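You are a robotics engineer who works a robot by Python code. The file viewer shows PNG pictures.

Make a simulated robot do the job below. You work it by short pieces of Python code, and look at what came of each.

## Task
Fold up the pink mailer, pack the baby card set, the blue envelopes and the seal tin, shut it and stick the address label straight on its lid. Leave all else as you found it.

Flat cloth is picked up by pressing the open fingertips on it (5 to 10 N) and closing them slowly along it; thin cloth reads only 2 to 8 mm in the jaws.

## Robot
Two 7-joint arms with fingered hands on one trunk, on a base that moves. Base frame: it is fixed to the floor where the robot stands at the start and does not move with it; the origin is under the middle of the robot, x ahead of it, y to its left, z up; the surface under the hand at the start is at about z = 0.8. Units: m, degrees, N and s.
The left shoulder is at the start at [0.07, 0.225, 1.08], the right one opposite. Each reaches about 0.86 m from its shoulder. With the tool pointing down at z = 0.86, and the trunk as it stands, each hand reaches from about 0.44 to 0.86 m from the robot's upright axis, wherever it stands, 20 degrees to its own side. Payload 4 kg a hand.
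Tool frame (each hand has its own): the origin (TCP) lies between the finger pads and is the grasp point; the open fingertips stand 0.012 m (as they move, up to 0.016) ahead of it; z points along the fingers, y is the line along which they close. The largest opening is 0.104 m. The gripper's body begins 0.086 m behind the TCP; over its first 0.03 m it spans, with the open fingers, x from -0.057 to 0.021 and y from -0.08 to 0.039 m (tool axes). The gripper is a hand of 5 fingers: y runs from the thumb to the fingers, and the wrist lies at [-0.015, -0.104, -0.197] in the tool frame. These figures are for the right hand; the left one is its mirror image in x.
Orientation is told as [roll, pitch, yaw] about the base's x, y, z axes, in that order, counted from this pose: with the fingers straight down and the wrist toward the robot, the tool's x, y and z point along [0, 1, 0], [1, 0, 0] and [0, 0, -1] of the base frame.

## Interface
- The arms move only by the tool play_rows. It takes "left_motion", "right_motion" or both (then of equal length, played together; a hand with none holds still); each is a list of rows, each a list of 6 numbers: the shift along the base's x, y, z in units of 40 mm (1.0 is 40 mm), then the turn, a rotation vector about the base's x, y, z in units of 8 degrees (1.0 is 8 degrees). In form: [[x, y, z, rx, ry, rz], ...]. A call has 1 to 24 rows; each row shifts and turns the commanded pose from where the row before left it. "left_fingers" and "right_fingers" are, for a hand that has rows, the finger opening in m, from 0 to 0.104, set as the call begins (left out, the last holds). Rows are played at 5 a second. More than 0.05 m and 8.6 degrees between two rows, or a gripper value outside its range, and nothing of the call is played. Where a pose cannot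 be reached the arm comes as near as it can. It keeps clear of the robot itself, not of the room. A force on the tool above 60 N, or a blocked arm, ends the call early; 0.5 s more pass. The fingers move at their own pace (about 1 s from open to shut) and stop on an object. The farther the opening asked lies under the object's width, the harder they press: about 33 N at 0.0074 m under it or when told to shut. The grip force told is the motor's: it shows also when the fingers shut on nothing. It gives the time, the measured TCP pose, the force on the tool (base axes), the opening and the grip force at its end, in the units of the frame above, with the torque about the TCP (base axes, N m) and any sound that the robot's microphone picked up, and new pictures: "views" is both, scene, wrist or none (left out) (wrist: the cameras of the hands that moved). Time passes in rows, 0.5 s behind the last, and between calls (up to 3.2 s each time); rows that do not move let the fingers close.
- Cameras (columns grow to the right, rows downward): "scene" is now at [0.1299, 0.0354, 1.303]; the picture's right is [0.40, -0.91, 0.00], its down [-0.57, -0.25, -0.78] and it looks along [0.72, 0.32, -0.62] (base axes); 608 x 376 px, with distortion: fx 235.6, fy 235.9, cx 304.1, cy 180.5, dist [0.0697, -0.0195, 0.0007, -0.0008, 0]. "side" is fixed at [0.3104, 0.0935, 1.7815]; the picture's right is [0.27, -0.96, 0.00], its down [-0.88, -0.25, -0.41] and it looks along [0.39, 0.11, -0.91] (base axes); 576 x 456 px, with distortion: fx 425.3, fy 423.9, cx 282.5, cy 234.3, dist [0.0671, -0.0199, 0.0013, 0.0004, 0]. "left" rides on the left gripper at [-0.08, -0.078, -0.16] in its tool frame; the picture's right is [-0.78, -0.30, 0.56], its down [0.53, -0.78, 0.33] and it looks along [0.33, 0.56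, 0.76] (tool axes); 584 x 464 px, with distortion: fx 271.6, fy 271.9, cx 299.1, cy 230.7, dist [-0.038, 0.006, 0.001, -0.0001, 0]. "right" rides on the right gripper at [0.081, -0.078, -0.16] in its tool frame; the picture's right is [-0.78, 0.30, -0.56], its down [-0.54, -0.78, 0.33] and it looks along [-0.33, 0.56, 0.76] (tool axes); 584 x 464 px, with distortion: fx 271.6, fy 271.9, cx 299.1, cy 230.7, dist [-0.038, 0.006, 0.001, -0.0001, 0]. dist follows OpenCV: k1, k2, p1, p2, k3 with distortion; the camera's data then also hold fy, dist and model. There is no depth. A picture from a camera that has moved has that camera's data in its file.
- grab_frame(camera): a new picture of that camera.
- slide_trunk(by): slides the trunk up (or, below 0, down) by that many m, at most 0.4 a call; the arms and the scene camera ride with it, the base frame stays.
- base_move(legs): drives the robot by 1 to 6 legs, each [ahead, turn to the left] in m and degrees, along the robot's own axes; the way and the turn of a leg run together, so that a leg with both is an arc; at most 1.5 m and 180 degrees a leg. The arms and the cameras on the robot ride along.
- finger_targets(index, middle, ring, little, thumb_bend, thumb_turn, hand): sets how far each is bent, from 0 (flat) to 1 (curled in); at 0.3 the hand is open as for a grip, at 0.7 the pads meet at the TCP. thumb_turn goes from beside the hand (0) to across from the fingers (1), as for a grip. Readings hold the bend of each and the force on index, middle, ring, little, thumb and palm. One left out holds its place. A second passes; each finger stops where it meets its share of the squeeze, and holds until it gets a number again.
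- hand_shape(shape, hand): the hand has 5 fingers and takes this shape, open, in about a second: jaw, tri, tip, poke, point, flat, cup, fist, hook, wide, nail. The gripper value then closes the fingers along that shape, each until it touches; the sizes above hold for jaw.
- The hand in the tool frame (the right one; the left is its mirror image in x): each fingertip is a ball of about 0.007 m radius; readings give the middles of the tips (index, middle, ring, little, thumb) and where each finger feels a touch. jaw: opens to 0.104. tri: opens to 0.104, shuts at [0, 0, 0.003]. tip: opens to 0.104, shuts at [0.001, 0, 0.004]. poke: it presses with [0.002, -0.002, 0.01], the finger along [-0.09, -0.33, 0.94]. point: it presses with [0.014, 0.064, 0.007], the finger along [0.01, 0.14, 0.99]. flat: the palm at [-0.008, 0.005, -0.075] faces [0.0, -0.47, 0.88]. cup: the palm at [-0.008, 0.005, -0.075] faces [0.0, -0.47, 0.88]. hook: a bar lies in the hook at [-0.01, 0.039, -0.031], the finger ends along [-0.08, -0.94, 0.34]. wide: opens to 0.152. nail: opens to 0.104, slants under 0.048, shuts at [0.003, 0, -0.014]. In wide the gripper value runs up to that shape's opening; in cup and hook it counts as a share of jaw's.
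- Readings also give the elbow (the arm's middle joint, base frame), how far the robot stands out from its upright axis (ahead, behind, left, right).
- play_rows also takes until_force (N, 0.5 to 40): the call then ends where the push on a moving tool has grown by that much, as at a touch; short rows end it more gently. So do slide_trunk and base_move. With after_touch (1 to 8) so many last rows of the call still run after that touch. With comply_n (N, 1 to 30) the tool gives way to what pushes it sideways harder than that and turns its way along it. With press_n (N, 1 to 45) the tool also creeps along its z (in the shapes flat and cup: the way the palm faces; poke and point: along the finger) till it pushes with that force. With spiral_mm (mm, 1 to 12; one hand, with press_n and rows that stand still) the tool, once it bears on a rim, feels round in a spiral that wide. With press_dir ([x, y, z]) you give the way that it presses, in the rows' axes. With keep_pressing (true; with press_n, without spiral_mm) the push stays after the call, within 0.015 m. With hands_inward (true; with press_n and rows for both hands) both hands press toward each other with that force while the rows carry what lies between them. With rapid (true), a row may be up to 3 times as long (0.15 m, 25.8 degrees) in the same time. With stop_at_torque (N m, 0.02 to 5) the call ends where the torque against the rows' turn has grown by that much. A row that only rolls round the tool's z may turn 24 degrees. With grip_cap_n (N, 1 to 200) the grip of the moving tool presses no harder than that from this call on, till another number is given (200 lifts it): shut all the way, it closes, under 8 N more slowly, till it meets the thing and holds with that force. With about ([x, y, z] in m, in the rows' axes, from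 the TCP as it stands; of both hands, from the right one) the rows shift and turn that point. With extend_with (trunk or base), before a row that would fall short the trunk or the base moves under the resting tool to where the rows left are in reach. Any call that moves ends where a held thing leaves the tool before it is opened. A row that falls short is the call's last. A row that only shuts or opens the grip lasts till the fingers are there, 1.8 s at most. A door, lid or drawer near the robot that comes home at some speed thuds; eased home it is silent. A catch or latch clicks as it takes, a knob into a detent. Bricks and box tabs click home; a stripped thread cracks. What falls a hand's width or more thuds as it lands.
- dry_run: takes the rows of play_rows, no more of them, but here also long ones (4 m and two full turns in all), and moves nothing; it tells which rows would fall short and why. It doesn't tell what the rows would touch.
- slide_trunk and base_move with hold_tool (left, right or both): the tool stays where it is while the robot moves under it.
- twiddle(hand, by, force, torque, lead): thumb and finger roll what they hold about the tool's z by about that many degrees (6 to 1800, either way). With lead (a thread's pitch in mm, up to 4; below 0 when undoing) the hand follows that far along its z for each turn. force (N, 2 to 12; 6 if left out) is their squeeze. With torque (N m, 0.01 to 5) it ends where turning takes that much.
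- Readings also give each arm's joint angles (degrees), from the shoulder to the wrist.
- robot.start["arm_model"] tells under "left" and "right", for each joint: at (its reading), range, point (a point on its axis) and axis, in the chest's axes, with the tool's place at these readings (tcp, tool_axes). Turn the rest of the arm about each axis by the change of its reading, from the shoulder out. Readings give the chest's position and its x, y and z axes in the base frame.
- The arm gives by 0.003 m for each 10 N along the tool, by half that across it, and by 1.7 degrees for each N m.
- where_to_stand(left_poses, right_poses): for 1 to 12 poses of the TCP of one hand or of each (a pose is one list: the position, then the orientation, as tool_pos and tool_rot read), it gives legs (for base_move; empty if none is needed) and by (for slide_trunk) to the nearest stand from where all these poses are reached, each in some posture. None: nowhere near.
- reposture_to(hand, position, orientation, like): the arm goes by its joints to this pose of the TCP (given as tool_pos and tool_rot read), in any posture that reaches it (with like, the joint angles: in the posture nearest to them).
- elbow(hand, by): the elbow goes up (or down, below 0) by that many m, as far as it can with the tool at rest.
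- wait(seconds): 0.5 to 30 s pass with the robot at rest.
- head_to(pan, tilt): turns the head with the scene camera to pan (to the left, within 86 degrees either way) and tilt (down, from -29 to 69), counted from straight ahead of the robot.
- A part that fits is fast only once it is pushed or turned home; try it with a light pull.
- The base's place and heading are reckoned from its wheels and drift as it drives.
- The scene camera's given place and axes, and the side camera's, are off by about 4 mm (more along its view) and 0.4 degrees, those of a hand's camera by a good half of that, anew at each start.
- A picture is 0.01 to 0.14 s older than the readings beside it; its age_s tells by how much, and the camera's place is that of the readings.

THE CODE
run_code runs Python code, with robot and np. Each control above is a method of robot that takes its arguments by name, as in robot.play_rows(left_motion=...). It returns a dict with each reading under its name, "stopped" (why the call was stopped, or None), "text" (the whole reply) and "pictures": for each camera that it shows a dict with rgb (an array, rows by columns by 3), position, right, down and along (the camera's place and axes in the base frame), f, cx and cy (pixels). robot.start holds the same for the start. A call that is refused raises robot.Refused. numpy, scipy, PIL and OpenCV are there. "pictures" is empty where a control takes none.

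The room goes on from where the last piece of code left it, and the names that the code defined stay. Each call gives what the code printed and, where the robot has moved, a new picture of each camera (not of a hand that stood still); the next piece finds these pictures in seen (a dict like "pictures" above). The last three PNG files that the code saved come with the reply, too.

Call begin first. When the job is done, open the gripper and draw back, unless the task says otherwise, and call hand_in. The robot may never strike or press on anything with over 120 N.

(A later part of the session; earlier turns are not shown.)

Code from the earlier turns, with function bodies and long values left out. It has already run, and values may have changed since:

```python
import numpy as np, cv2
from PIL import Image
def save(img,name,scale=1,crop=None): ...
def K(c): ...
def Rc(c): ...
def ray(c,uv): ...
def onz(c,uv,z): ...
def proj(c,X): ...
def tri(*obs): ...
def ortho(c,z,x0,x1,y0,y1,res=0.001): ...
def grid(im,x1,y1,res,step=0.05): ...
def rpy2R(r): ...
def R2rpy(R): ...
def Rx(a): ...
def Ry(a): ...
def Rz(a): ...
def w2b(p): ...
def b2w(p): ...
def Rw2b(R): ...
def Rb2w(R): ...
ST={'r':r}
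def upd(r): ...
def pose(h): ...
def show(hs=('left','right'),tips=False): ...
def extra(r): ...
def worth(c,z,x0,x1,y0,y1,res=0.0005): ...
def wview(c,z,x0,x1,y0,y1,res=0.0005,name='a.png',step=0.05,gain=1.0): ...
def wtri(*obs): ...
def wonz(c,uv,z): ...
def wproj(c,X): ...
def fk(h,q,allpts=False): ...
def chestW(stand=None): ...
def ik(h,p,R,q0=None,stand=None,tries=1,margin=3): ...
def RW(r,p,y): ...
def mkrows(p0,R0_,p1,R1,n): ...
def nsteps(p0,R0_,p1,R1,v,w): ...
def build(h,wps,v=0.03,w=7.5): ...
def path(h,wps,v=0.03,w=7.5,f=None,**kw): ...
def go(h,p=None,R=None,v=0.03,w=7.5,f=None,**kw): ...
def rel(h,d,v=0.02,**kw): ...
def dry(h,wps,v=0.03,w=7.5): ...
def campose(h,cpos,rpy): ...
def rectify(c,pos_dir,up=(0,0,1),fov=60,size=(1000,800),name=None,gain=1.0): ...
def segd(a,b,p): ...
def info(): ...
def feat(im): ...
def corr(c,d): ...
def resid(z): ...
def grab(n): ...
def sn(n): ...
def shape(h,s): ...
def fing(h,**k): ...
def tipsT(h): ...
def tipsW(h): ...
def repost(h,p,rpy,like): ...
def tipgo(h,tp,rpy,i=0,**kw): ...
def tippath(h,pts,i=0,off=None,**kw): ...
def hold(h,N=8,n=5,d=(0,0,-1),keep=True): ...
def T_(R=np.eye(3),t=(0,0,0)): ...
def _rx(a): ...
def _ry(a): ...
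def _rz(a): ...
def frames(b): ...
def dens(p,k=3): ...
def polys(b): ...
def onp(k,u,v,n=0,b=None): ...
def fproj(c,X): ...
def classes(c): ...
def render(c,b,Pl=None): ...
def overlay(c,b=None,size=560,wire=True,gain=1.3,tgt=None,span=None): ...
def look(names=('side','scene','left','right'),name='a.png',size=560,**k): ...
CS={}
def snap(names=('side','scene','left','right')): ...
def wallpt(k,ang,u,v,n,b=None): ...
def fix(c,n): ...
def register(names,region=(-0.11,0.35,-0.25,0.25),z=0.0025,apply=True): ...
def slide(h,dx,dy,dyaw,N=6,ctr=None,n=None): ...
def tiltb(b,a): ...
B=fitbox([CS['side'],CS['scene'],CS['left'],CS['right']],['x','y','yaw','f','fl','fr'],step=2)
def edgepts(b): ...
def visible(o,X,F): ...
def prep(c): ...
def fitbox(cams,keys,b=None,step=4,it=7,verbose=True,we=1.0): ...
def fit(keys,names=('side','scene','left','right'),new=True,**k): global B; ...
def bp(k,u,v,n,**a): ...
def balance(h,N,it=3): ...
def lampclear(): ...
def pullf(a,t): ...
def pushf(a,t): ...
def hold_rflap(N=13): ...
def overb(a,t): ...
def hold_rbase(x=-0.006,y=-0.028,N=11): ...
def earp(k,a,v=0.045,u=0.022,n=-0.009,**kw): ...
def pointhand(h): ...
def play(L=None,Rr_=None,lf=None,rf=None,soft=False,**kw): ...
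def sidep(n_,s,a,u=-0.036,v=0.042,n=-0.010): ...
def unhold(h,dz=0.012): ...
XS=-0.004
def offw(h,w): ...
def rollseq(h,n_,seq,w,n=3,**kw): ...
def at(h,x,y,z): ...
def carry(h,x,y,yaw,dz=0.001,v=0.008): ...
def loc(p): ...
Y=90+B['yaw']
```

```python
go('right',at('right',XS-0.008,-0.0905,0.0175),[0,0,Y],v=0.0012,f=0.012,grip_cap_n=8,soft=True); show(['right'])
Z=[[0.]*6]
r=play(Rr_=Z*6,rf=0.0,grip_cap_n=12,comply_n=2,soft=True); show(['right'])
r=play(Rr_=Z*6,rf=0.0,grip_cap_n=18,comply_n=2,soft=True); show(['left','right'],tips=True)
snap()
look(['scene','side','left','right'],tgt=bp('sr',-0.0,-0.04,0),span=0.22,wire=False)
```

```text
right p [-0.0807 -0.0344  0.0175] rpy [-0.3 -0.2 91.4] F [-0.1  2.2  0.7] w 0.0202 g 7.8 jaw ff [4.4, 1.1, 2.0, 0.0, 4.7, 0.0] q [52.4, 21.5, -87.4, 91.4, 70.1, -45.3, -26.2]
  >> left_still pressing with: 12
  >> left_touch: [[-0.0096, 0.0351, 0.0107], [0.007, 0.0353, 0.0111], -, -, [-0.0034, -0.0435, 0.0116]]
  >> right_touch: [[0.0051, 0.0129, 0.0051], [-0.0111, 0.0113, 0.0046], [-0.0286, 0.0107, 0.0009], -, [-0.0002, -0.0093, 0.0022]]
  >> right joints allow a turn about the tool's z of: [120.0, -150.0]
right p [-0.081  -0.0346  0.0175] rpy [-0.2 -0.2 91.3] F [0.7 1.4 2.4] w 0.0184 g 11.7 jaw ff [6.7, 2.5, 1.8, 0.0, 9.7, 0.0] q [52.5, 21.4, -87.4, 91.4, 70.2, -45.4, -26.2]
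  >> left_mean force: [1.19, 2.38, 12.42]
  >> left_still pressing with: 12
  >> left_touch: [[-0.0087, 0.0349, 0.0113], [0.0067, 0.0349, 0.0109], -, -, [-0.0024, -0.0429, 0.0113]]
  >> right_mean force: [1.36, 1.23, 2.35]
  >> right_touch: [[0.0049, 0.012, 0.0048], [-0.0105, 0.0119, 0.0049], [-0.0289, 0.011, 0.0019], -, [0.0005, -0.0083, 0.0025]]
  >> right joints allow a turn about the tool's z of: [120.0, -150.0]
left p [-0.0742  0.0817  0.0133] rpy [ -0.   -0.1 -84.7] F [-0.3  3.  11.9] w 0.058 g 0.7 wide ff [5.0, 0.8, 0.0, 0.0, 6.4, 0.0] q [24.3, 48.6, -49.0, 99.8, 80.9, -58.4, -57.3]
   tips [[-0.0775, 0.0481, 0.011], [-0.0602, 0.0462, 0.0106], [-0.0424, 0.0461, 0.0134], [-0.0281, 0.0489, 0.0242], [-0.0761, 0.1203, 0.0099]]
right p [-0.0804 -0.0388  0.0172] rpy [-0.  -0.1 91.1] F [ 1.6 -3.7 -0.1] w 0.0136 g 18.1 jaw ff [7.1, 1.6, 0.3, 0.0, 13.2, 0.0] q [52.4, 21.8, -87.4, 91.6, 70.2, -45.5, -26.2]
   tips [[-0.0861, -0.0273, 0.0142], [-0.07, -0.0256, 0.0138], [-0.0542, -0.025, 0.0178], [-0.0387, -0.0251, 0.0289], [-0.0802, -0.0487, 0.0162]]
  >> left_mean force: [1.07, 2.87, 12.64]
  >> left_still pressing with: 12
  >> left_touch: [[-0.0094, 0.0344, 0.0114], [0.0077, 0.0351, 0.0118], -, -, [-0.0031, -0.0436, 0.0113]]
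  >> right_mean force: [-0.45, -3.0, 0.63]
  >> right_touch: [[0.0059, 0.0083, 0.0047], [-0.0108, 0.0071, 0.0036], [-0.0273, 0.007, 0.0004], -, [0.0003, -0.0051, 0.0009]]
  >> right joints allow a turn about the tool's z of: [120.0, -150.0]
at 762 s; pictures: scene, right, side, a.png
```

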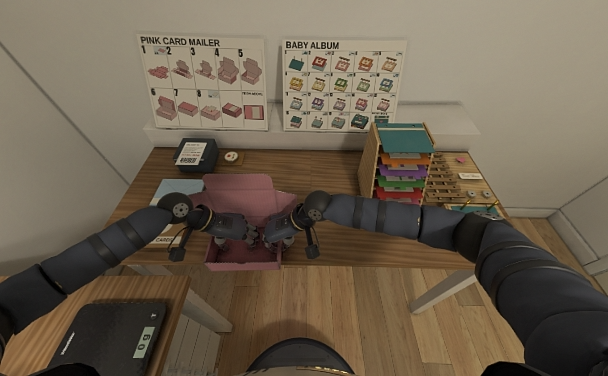

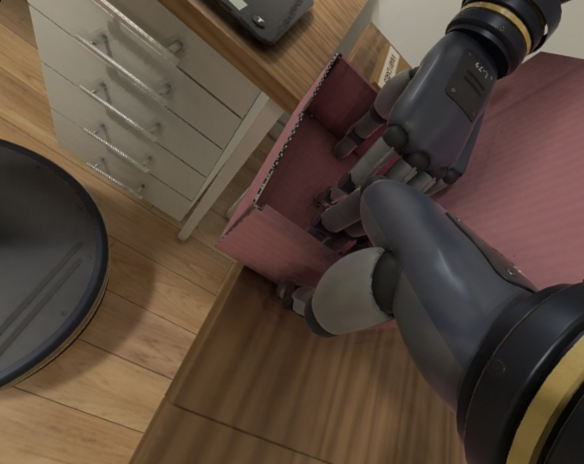

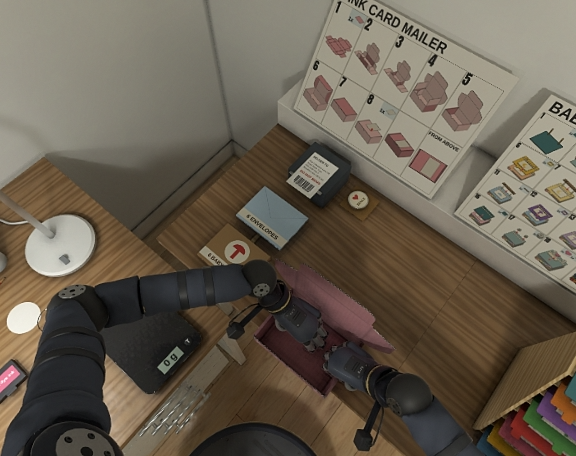

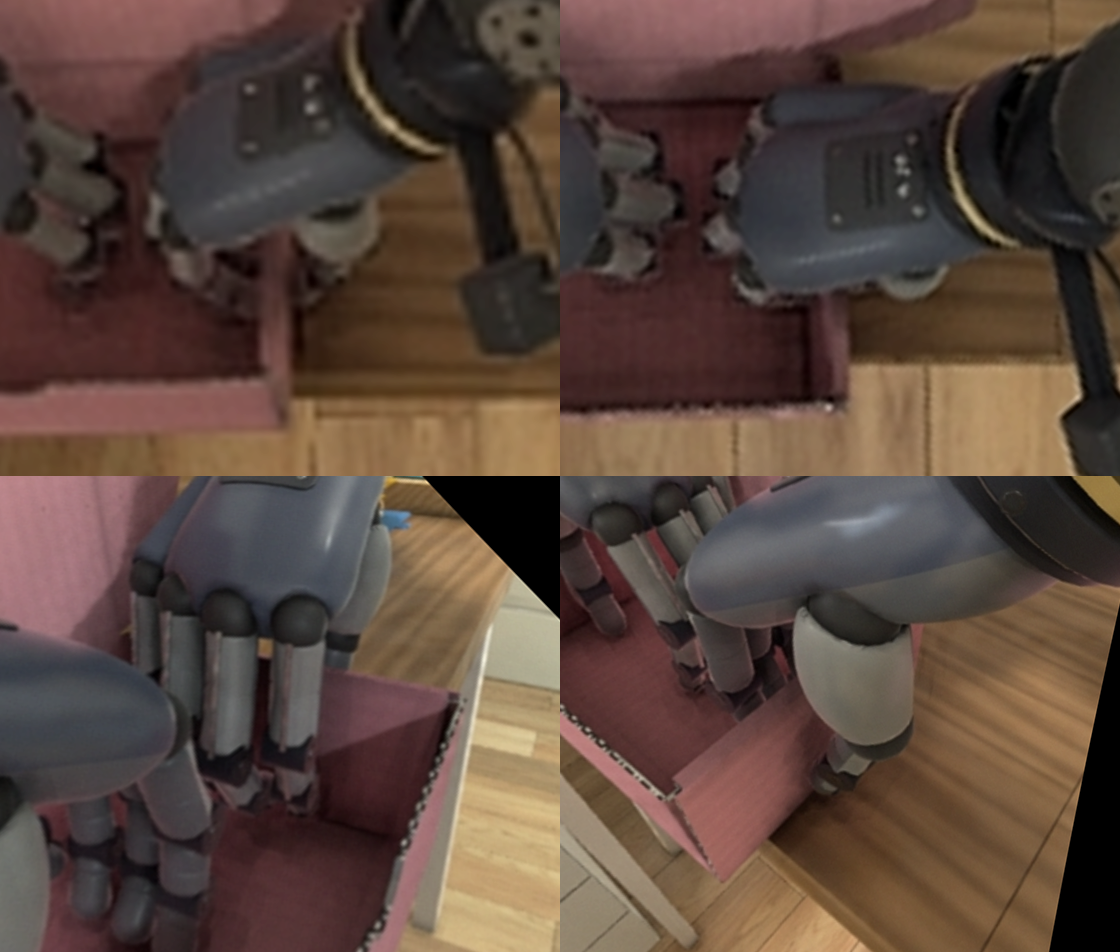

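```python
r=play(Rr_=Z*7,rf=0.0,grip_cap_n=26,comply_n=2,soft=True); show(['right'],tips=True)
r=play(Rr_=Z*5,rf=0.03,soft=True); show(['left','right'])
print([l for l in r['text'].split('\n') if 'heard' in l])
B['pr']=B['ir']=90; B['sr']=90
snap()
look(['scene','side','left','right'],tgt=bp('sr',-0.0,-0.04,0),span=0.22,wire=False)
```

```text
right p [-0.079 -0.04   0.017] rpy [-0.  -0.1 91.1] F [-0.2 -2.3 -0.9] w 0.0077 g 26.3 jaw ff [12.7, 4.5, 0.9, 0.4, 20.4, 0.0] q [52.4, 22.2, -87.3, 91.6, 70.6, -45.4, -26.7]
   tips [[-0.0888, -0.0314, 0.0145], [-0.0686, -0.0293, 0.0154], [-0.052, -0.0289, 0.0179], [-0.0378, -0.0281, 0.0284], [-0.0791, -0.0465, 0.0161]]
  >> left_mean force: [0.84, 2.74, 12.82]
  >> left_still pressing with: 12
  >> left_touch: [[-0.0085, 0.0358, 0.0114], [0.0078, 0.0354, 0.0107], -, -, [-0.0031, -0.0443, 0.0114]]
  >> right_mean force: [-0.04, -3.35, -0.18]
  >> right_touch: [[0.0099, 0.0054, 0.0032], [-0.011, 0.0049, 0.0019], [-0.0265, 0.0045, -0.0013], [-0.0422, 0.0033, -0.0122], [0.0017, -0.002, 0.0009]]
  >> right joints allow a turn about the tool's z of: [120.0, -150.0]
left p [-0.0744  0.0819  0.0133] rpy [  0.1  -0.1 -84.7] F [-0.3  2.1 12.4] w 0.0581 g 0.5 wide ff [4.7, 0.6, 0.1, 0.0, 7.1, 0.0] q [24.3, 48.6, -49.0, 99.8, 80.9, -58.4, -57.3]
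right p [-0.0794 -0.0394  0.0169] rpy [-0.1 -0.2 91.2] F [-0.6  1.   0.6] w 0.031 g 0.1 jaw ff [0.0, 0.0, 0.0, 0.0, 0.0, 0.0] q [52.5, 22.1, -87.3, 91.6, 70.6, -45.5, -26.6]
  >> left_mean force: [0.86, 2.41, 12.69]
  >> left_still pressing with: 12
  >> left_touch: [[-0.0096, 0.0341, 0.0122], [0.0087, 0.0346, 0.011], -, -, [-0.0023, -0.0444, 0.0105]]
  >> right_mean force: [-0.16, -0.53, -0.88]
  >> right joints allow a turn about the tool's z of: [120.0, -150.0]
  >> heard: click, click
['heard: click, click']
at 765 s; pictures: scene, right, side, a.png
```

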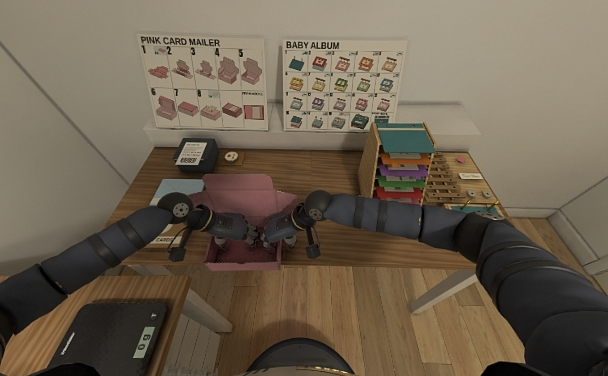

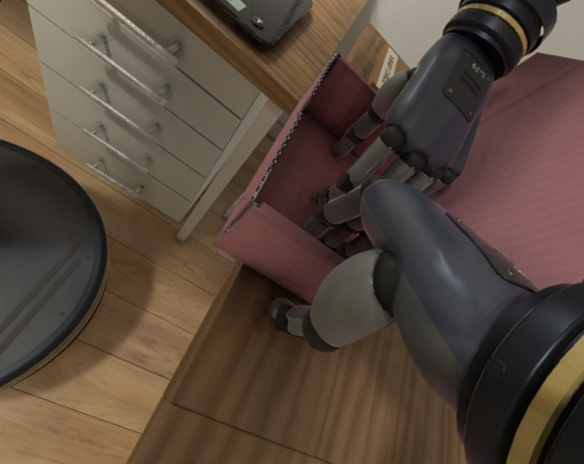

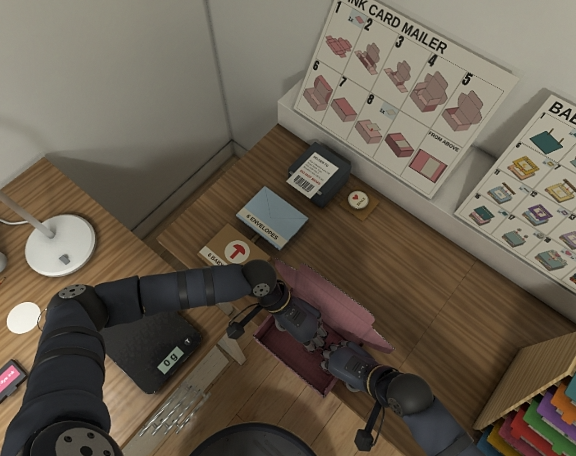

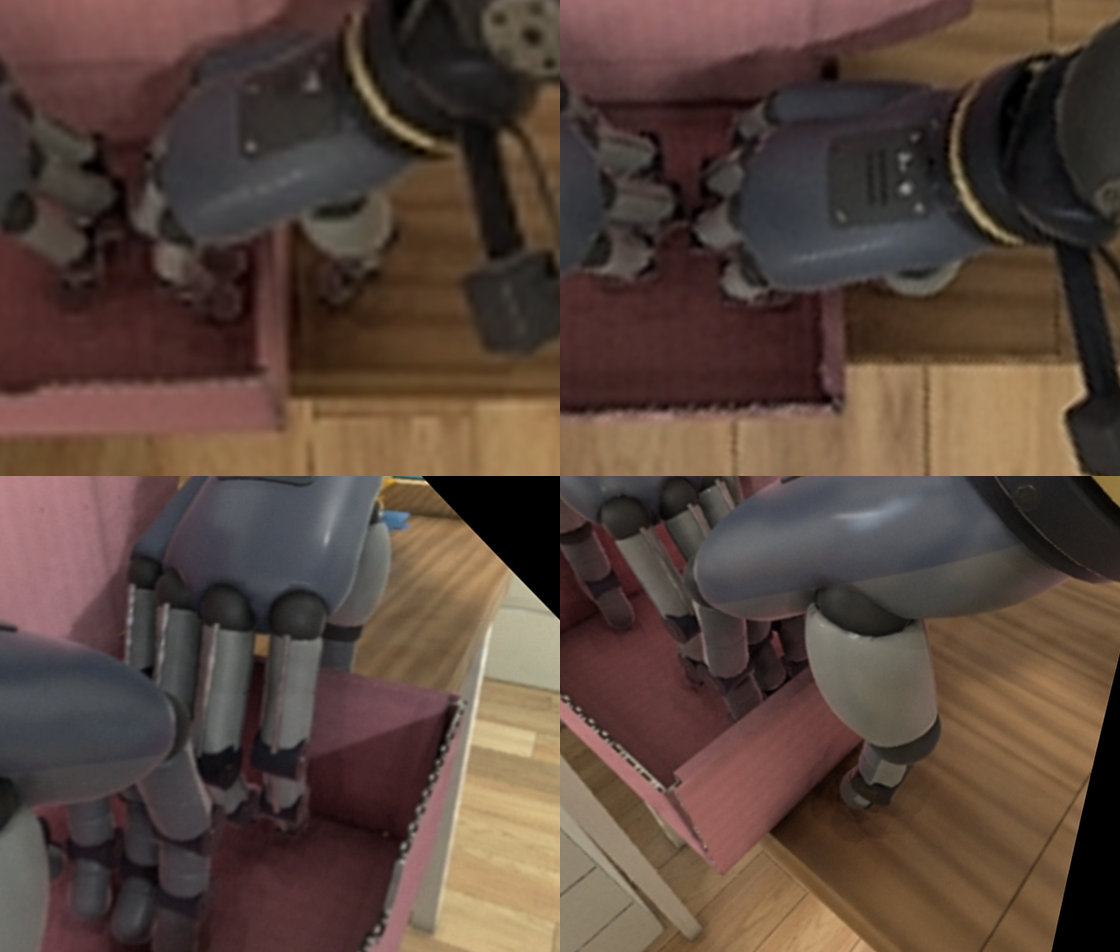

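```python
unhold('left')
rel('left',[0,-0.004,0.10],v=0.015)
go('left',[-0.06,0.16,0.17],[0,0,-80],v=0.025)
B.update(f=90,fr=90,br=90)
fit('x y yaw',names=('scene','side','right','left'))
Y=90+B['yaw']
go('right',at('right',-0.012,-0.0925,0.024),[0,0,Y],v=0.003)
r=play(Rr_=Z*6,rf=0.0,grip_cap_n=14,soft=True); show(['right'],tips=True)
snap()
look(['scene','side','left','right'],span=0.32)
print(ST['r']['text'][:1500])
```

```text
{'x': -0.0702, 'y': 0.0543, 'yaw': 0.4}
right p [-0.0833 -0.0382  0.0255] rpy [-0.  -0.1 90.4] F [0.1 0.9 1.6] w 0.0 g 14.2 jaw ff [10.7, 2.0, 1.7, 0.6, 15.0, 0.0] q [52.6, 22.5, -87.1, 93.9, 68.3, -46.1, -23.0]
   tips [[-0.0881, -0.0352, 0.0213], [-0.0724, -0.0347, 0.0219], [-0.0553, -0.0349, 0.0241], [-0.0403, -0.0348, 0.0379], [-0.0832, -0.0509, 0.0221]]
  >> left_mean force: [-0.09, -0.04, -0.17]
  >> right_mean force: [0.0, 0.18, 0.34]
  >> right_touch: [[0.0062, -0.0011, 0.0046], [-0.0112, -0.002, 0.0035], [-0.0268, -0.0022, 0.0012], [-0.0422, -0.0017, -0.0119], [-0.0005, -0.0079, 0.0032]]
  >> right joints allow a turn about the tool's z of: [120.0, -140.0]
clock: 774.3
left_tool_pos: [0.5398, 0.1677, 0.9716]
left_tool_rot: [0.0, 0.2, -104.9]
left_wrist_force: [0.8, 0.2, 0.3]
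left_mean force: [-0.09, -0.04, -0.17]
left_moment: [0.0, -0.01, -0.01]
left_gripper_width: 0.059
left_grip_force: 0.1
left_shape: wide
left_bend: [0.47, 0.48, 0.47, 0.47, 0.47, 1.0]
left_finger forces: [0.1, 0.0, 0.0, 0.1, 0.0, 0.1]
left_fingertips: [[-0.0061, 0.0373, 0.0038], [0.0115, 0.0365, 0.0034], [0.0284, 0.0385, 0.0], [0.0429, 0.037, -0.0108], [0.0, -0.0381, 0.0028]]
left_joint angles: [31.5, 64.5, -36.8, 110.4, 96.5, -70.1, -50.3]
left_elbow: [0.4019, 0.52, 1.147]
right_tool_pos: [0.4351, -0.0013, 0.8255]
right_tool_rot: [0.0, -0.1, 65.6]
right_wrist_force: [0.5, 0.8, 1.6]
right_mean force: [0.0, 0.18, 0.34]
right_moment: [0.01, 0.02, 0.04]
right_gripper_width: 0.0
right_grip_force: 14.2
right_shape: jaw
right_bend: [0.69, 0.71, 0.71, 0.72, 0.66, 1.0]
right_finger forces: [10.7, 2.0, 1.7, 0.6, 15.0, 0.0]
right_fingertips: [[0.0048, 0.003, 0.0042], [-0.0109, 0.0034, 0.0036], [-0.028, 0.003, 0.0014], [-0.043, 0.003, -0.0124], [0.0, -0.0127, 0.0034]]
right_touch: [[0.0062, -0.0011, 0.0046], [-0.0112, -0.002, 0.0035], [-0.0268, -0.0022, 0.0012], [-0.0422, -0.0017, -0.0119], [-0.0005, -0.0079, 0.0032]]
right_joint angles: [52.6, 22.5, -87.1, 93.9, 68.3, -46.1, -23.0]
right_elbow: [0.1918, -0.3208, 1.0816]
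right joints allow a turn about the tool's z of: [120.0, -140.0]
trunk travel left (down, up): [-0.765, 0.175]
robot x, y, heading: [0.04, 0.1111, -24
at 774 s; pictures: scene, right, left, side, a.png
```

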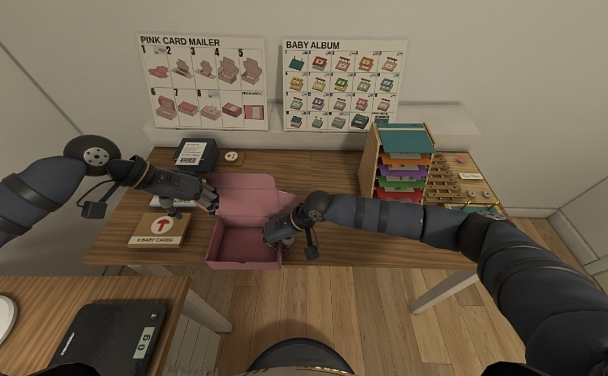

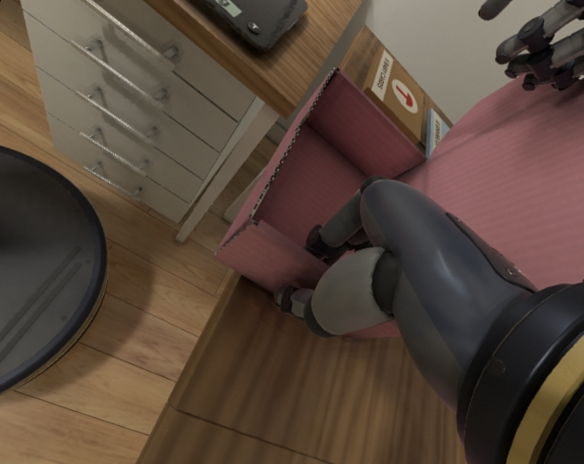

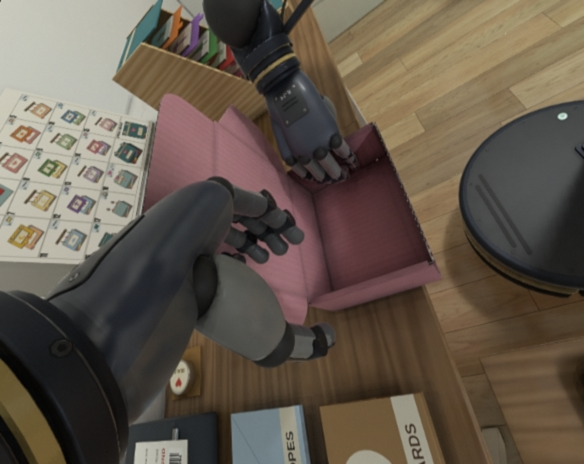

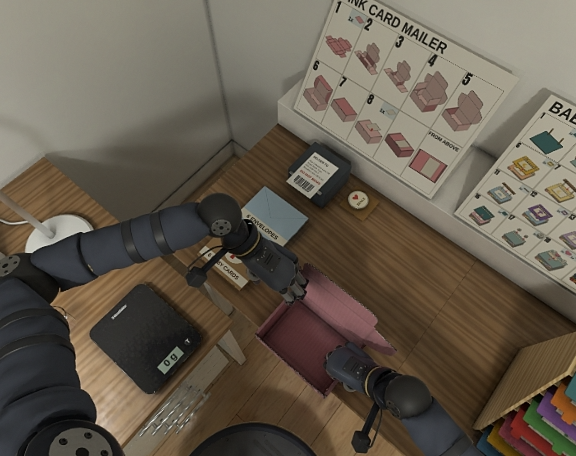

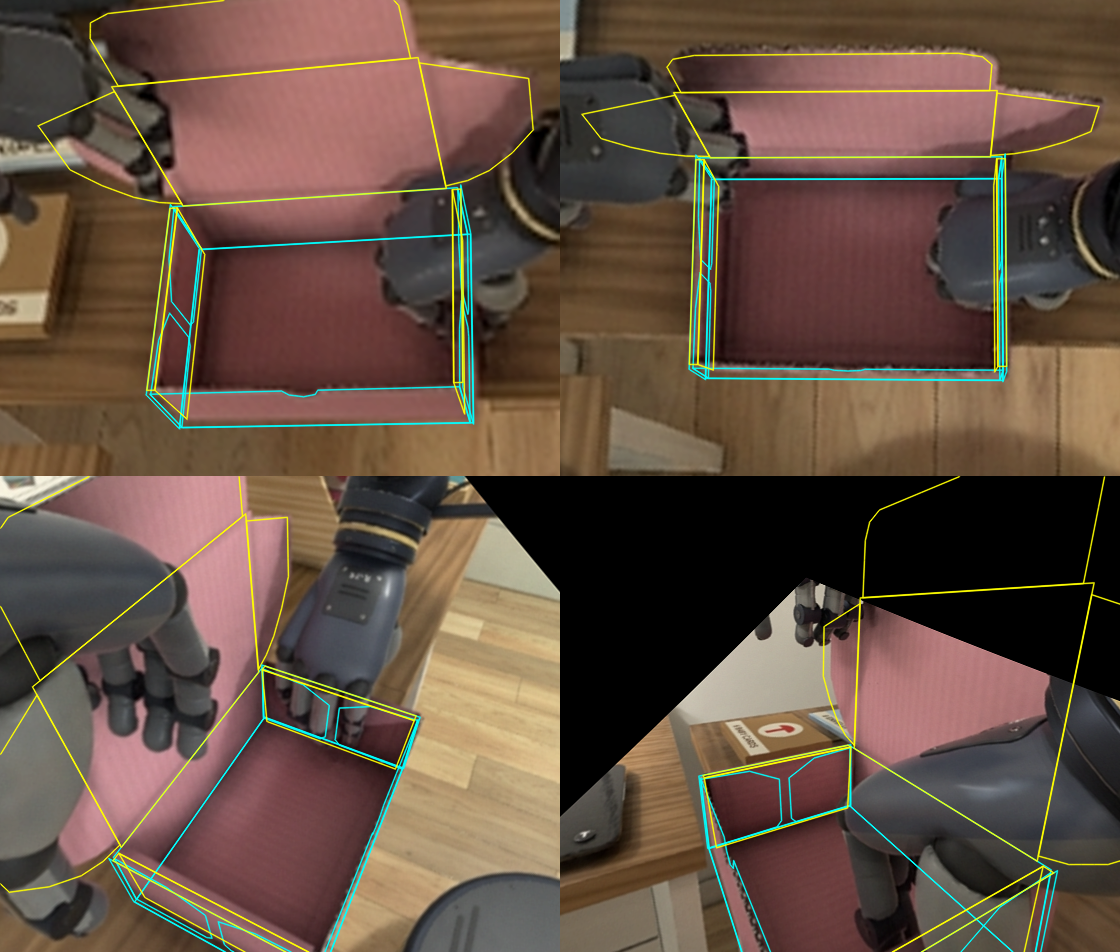

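```python
go('left',[-0.085,0.17,0.18],None,v=0.02)
go('left',[-0.08,0.29,0.19],[0,0,-70],v=0.025)
carry('right',-0.03,0.0,0.0,dz=0.001,v=0.006)
show(['left','right'])
fit('x y yaw l',names=('scene','side','right','left'))
look(['scene','side','left','right'],span=0.34)
print(ST['r']['text'][1450:])
```

```text
left p [-0.0805  0.2889  0.1927] rpy [  0.   -0.1 -70.3] F [ 0.6  0.7 -0.1] w 0.059 g 0.0 wide ff [0.1, 0.0, 0.1, 0.1, 0.1, 0.0] q [17.3, 86.7, -29.1, 104.1, 118.4, -60.7, -67.0]
right p [-0.0457 -0.0924  0.0261] rpy [-0.  -0.1 90.4] F [ 0.2 -0.5 -0.4] w 0.0 g 13.7 jaw ff [10.0, 2.9, 1.8, 0.6, 15.2, 0.1] q [53.5, 28.6, -84.3, 91.1, 78.7, -46.5, -36.0]
  >> right_touch: [[0.0069, -0.0001, 0.0046], [-0.0098, -0.001, 0.0031], [-0.0268, -0.002, 0.0007], [-0.0429, -0.0039, -0.0117], [-0.0003, -0.0068, 0.0035]]
  >> right joints allow a turn about the tool's z of: [140.0, -150.0]
{'x': -0.0275, 'y': -0.0003, 'yaw': -3.3, 'l': -3.0}
t: [0.514, 0.27, 0.615, 0.434]
chest position: [0.0401, 0.114, 1.2702]
chest axes: [[0.911, -0.4125, -0.0001], [0.4125, 0.911, 0.0], [0.0001, 0.0, 1.0]]
head pan, tilt: [0.0, 50.0]
at 780 s; pictures: scene, right, left, side, a.png
```

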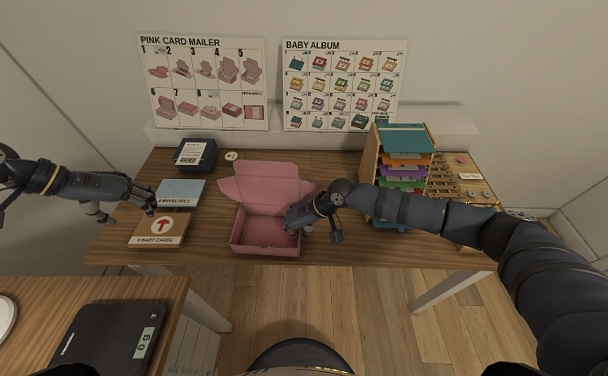

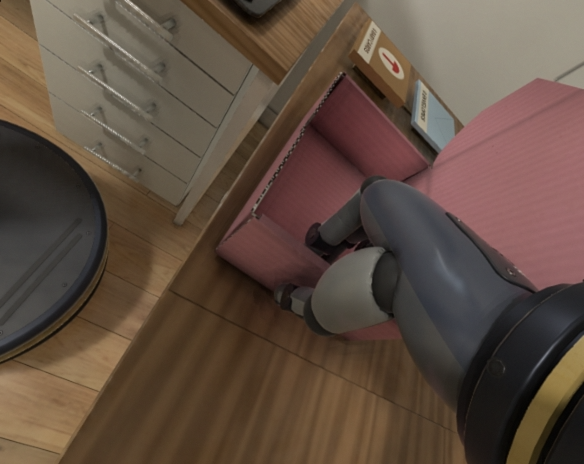

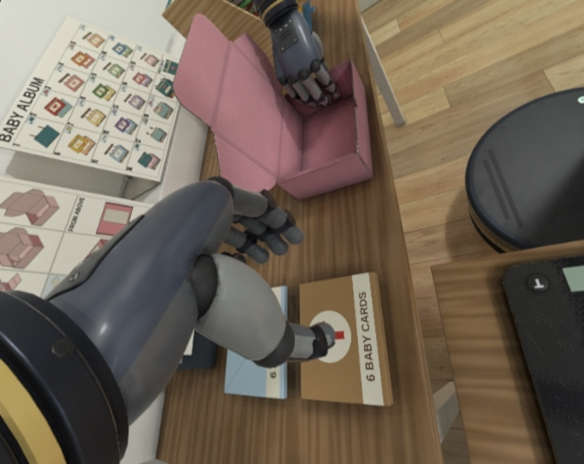

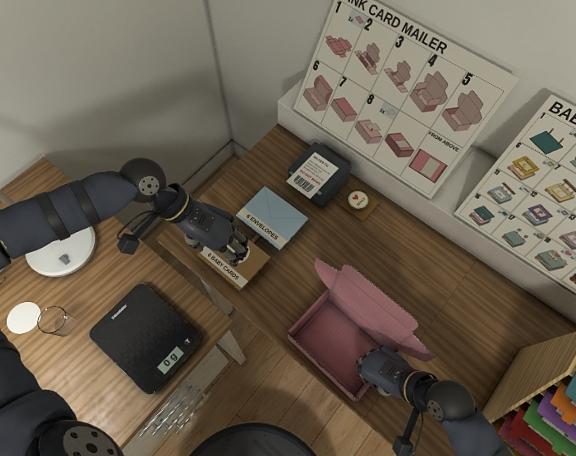

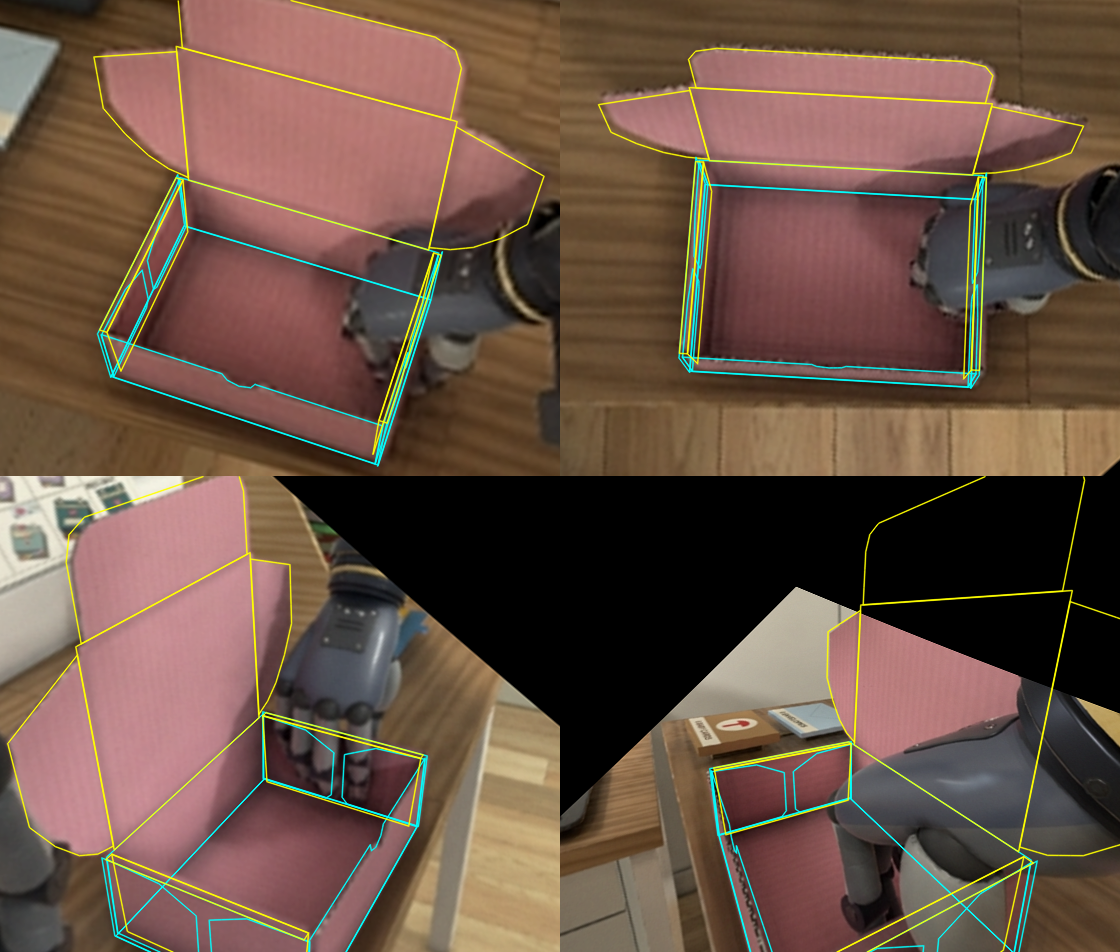

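```python
print(list(CS['left'].keys()))
go('left',[-0.12,0.20,0.15],[0,-8,-70],v=0.025)
print(lampclear())
upd(robot.wait(seconds=0.6))
G1=grab('left'); GS=grab('side'); GC=grab('scene'); GR=grab('right')
```

```text
['position', 'right', 'down', 'along', 'f', 'cx', 'cy', 'fy', 'dist', 'model', 'age_s', 'rgb', 'name', '_R']
0.174
at 782 s; pictures: scene, left, side
```

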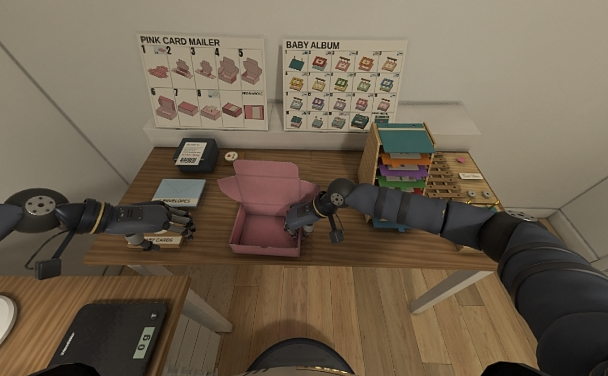

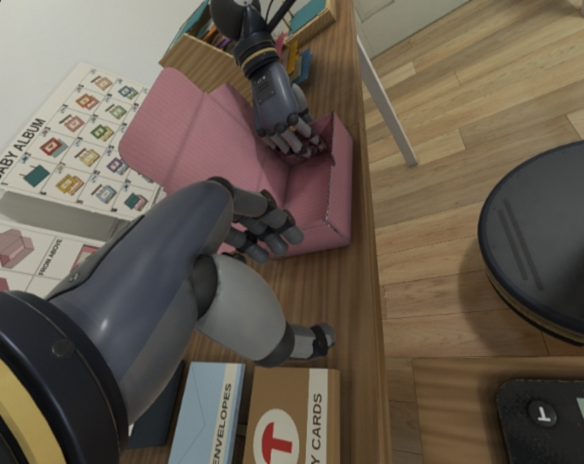

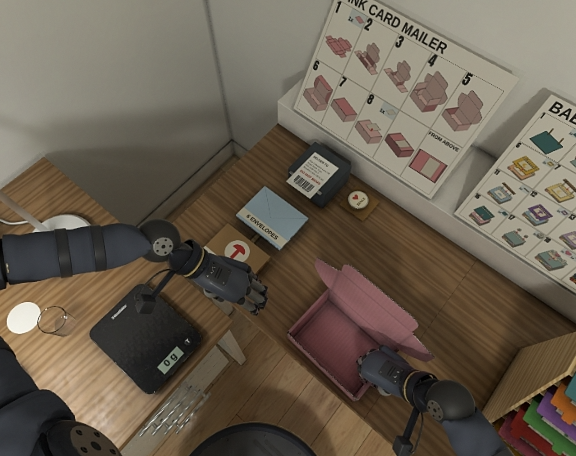

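```python
print(ik('left',[0.06,0.38,0.19],RW(0,0,-45)))
go('left',[-0.02,0.30,0.2],[0,0,-60],v=0.03)
go('left',[0.06,0.38,0.19],[0,0,-45],v=0.03)
print(lampclear())
upd(robot.wait(seconds=0.6))
G2=grab('left'); GS2=grab('side'); GC2=grab('scene'); GR2=grab('right')
a=wview(G2,0.035,-0.10,0.22,0.2,0.44,res=0.0004,name='a.png')
save(GR2['rgb'],'b.png',scale=5,crop=(335,10,475,170))
```

```text
(np.float64(0.0), array([ 44.,  65., -36.,  71.,  99., -70., -54.]), array([-0.311,  0.422,  0.375]))
0.217
at 785 s; pictures: scene, left, side, a.png, b.png
```

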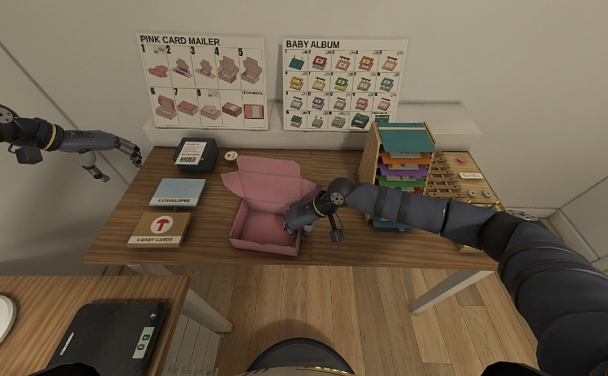

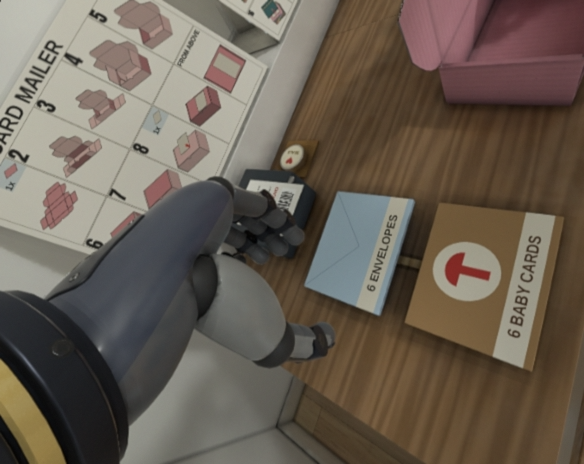

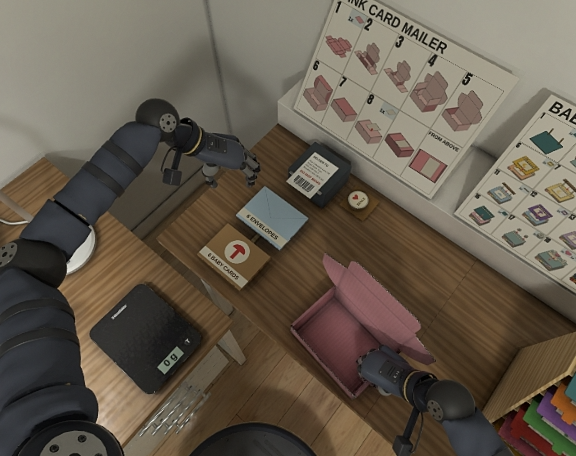

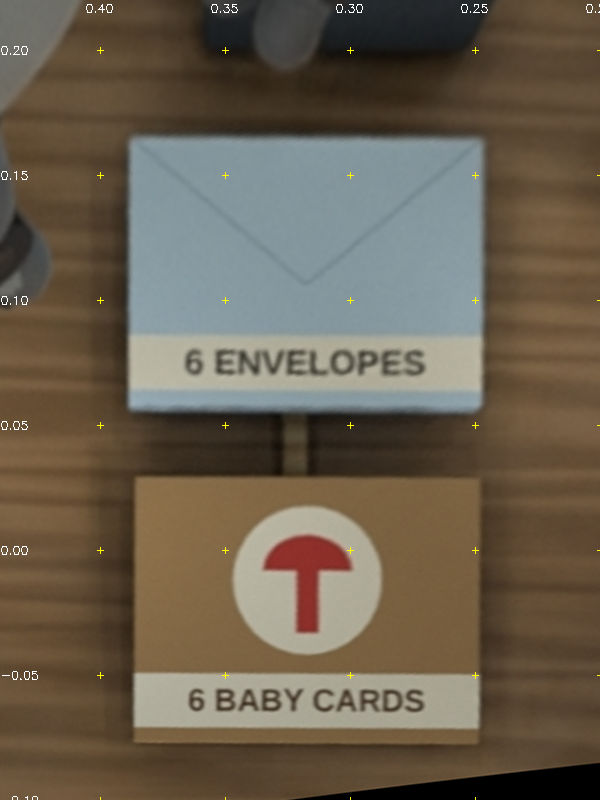

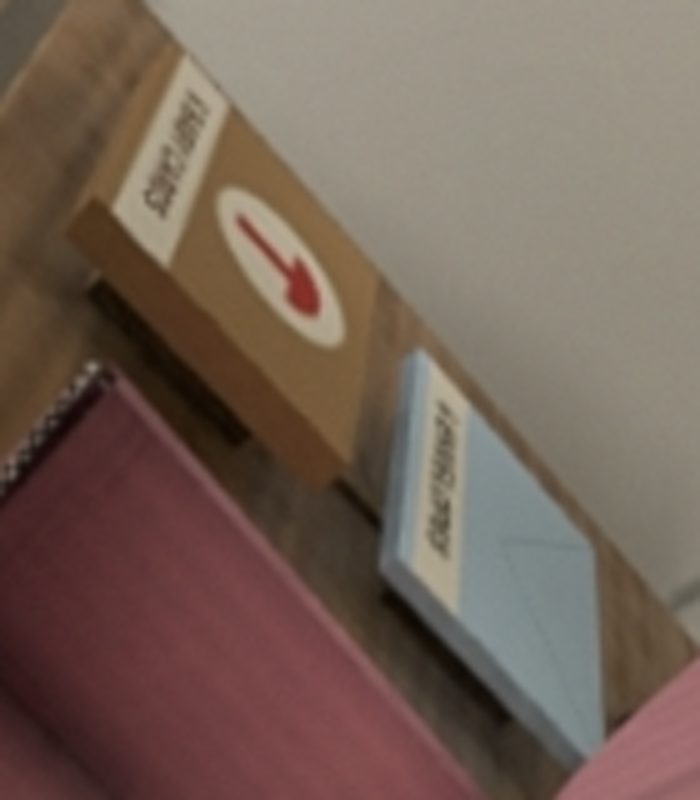

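```python
show(['right'],tips=True)
r=play(Rr_=Z*5,rf=0.0,grip_cap_n=3,soft=True); show(['right'])
r=play(Rr_=Z*5,rf=0.035,soft=True); show(['right'])
fit('x y yaw l',names=('scene','side','right'))
look(['scene','side','right'],span=0.34)
```

```text
right p [-0.0454 -0.0921  0.026 ] rpy [-0.  -0.1 90.4] F [-0.   1.  -0.3] w 0.0 g 14.1 jaw ff [8.9, 3.5, 1.5, 0.2, 13.9, 0.1] q [53.7, 28.7, -84.2, 91.3, 78.8, -46.7, -35.8]
   tips [[-0.0508, -0.0862, 0.0212], [-0.0345, -0.0886, 0.0224], [-0.0176, -0.0896, 0.0259], [-0.0026, -0.0902, 0.0381], [-0.0461, -0.1035, 0.0226]]
  >> left_mean force: [-0.22, -0.25, -0.01]
  >> right_mean force: [-0.34, 0.11, -0.26]
  >> right_touch: [[0.0061, 0.0019, 0.0049], [-0.0097, -0.0015, 0.0035], [-0.027, -0.0035, 0.0001], -, [0.0001, -0.0062, 0.0022]]
right p [-0.0453 -0.0922  0.0259] rpy [-0.  -0.1 90.4] F [0.5 0.2 0.4] w 0.0 g 2.8 jaw ff [3.8, 0.3, 0.7, 0.2, 5.1, 0.0] q [53.7, 28.7, -84.2, 91.3, 78.7, -46.7, -35.8]
  >> left_mean force: [-0.2, 0.24, 0.35]
  >> right_mean force: [-0.14, -0.02, 0.15]
  >> right_touch: [[0.0072, 0.0004, 0.0045], [-0.0111, -0.002, 0.0041], [-0.0273, -0.0028, -0.0002], -, [-0.001, -0.0077, 0.0034]]
  >> right joints allow a turn about the tool's z of: [140.0, -150.0]
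right p [-0.0453 -0.0922  0.026 ] rpy [-0.  -0.1 90.4] F [ 0.3 -0.1  0.7] w 0.0343 g 0.1 jaw ff [0.0, 0.0, 0.1, 0.1, 0.0, 0.0] q [53.7, 28.7, -84.2, 91.3, 78.7, -46.7, -35.8]
  >> left_mean force: [0.01, -0.01, -0.08]
  >> right_mean force: [-0.03, -0.06, -0.07]
  >> right joints allow a turn about the tool's z of: [140.0, -150.0]
{'x': -0.0261, 'y': -0.0009, 'yaw': -3.4, 'l': -3.1}
at 789 s; pictures: scene, right, side, a.png
```

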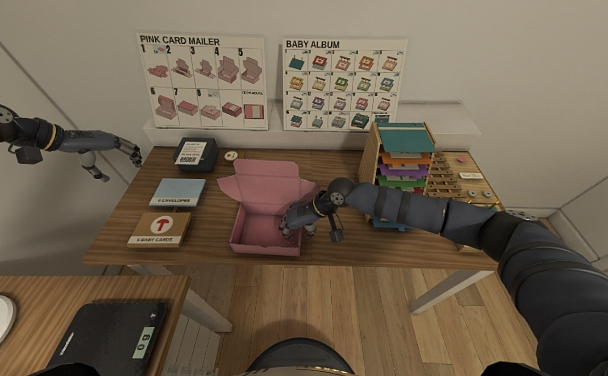

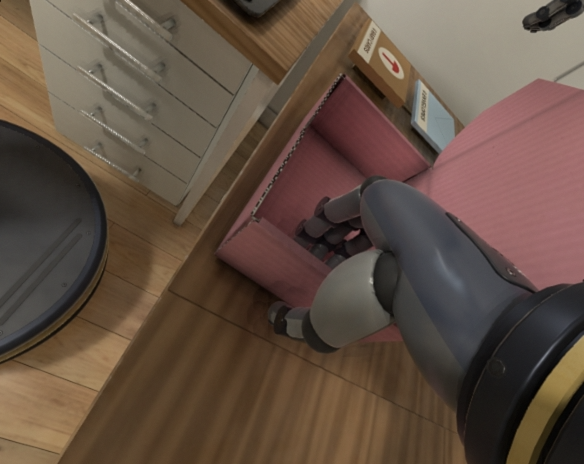

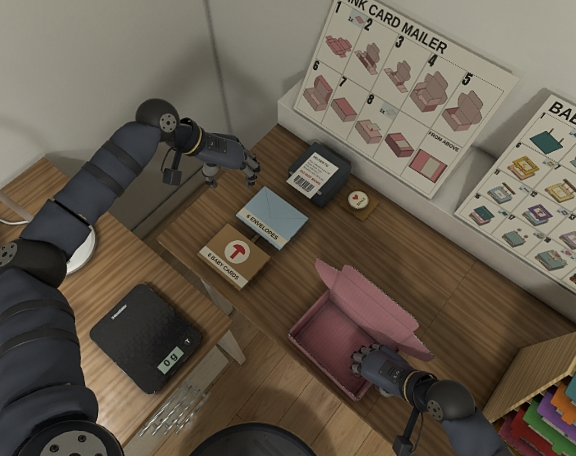

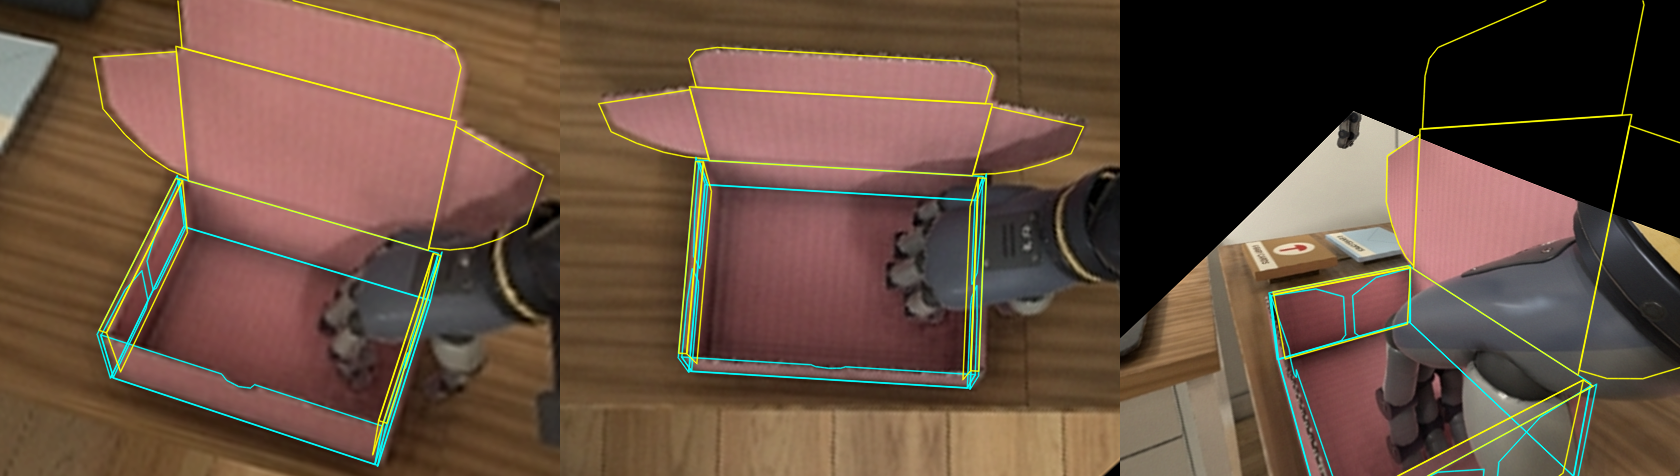

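```python
rel('right',[0,0,0.075],v=0.015)
go('right',[-0.07,-0.17,0.15],[0,0,80],v=0.025)
upd(robot.wait(seconds=0.5))
fit('x y yaw l sr sl f b',names=('scene','side','right'))
look(['scene','side','right'],span=0.26,tgt=at('l',0,0,0.04),wire=False)
look(['scene','side','right'],name='b.png',span=0.26,tgt=at('l',0,0,0.04))
GR3=grab('right'); GS3=grab('side'); GC3=grab('scene')
ims=[wview(c,0.035,-0.10,0.22,0.22,0.42,res=0.0005,name='t.png') for c in (G2,GS3,GC3,GR2)]
Image.fromarray(np.hstack(ims)).save('c.png')
```

```text
{'x': -0.0246, 'y': -0.0028, 'yaw': -3.5, 'l': -1.4, 'sr': 88.4, 'sl': 92.3, 'f': 86.5, 'b': 90.3}
at 792 s; pictures: scene, right, side, b.png, t.png, c.png
```

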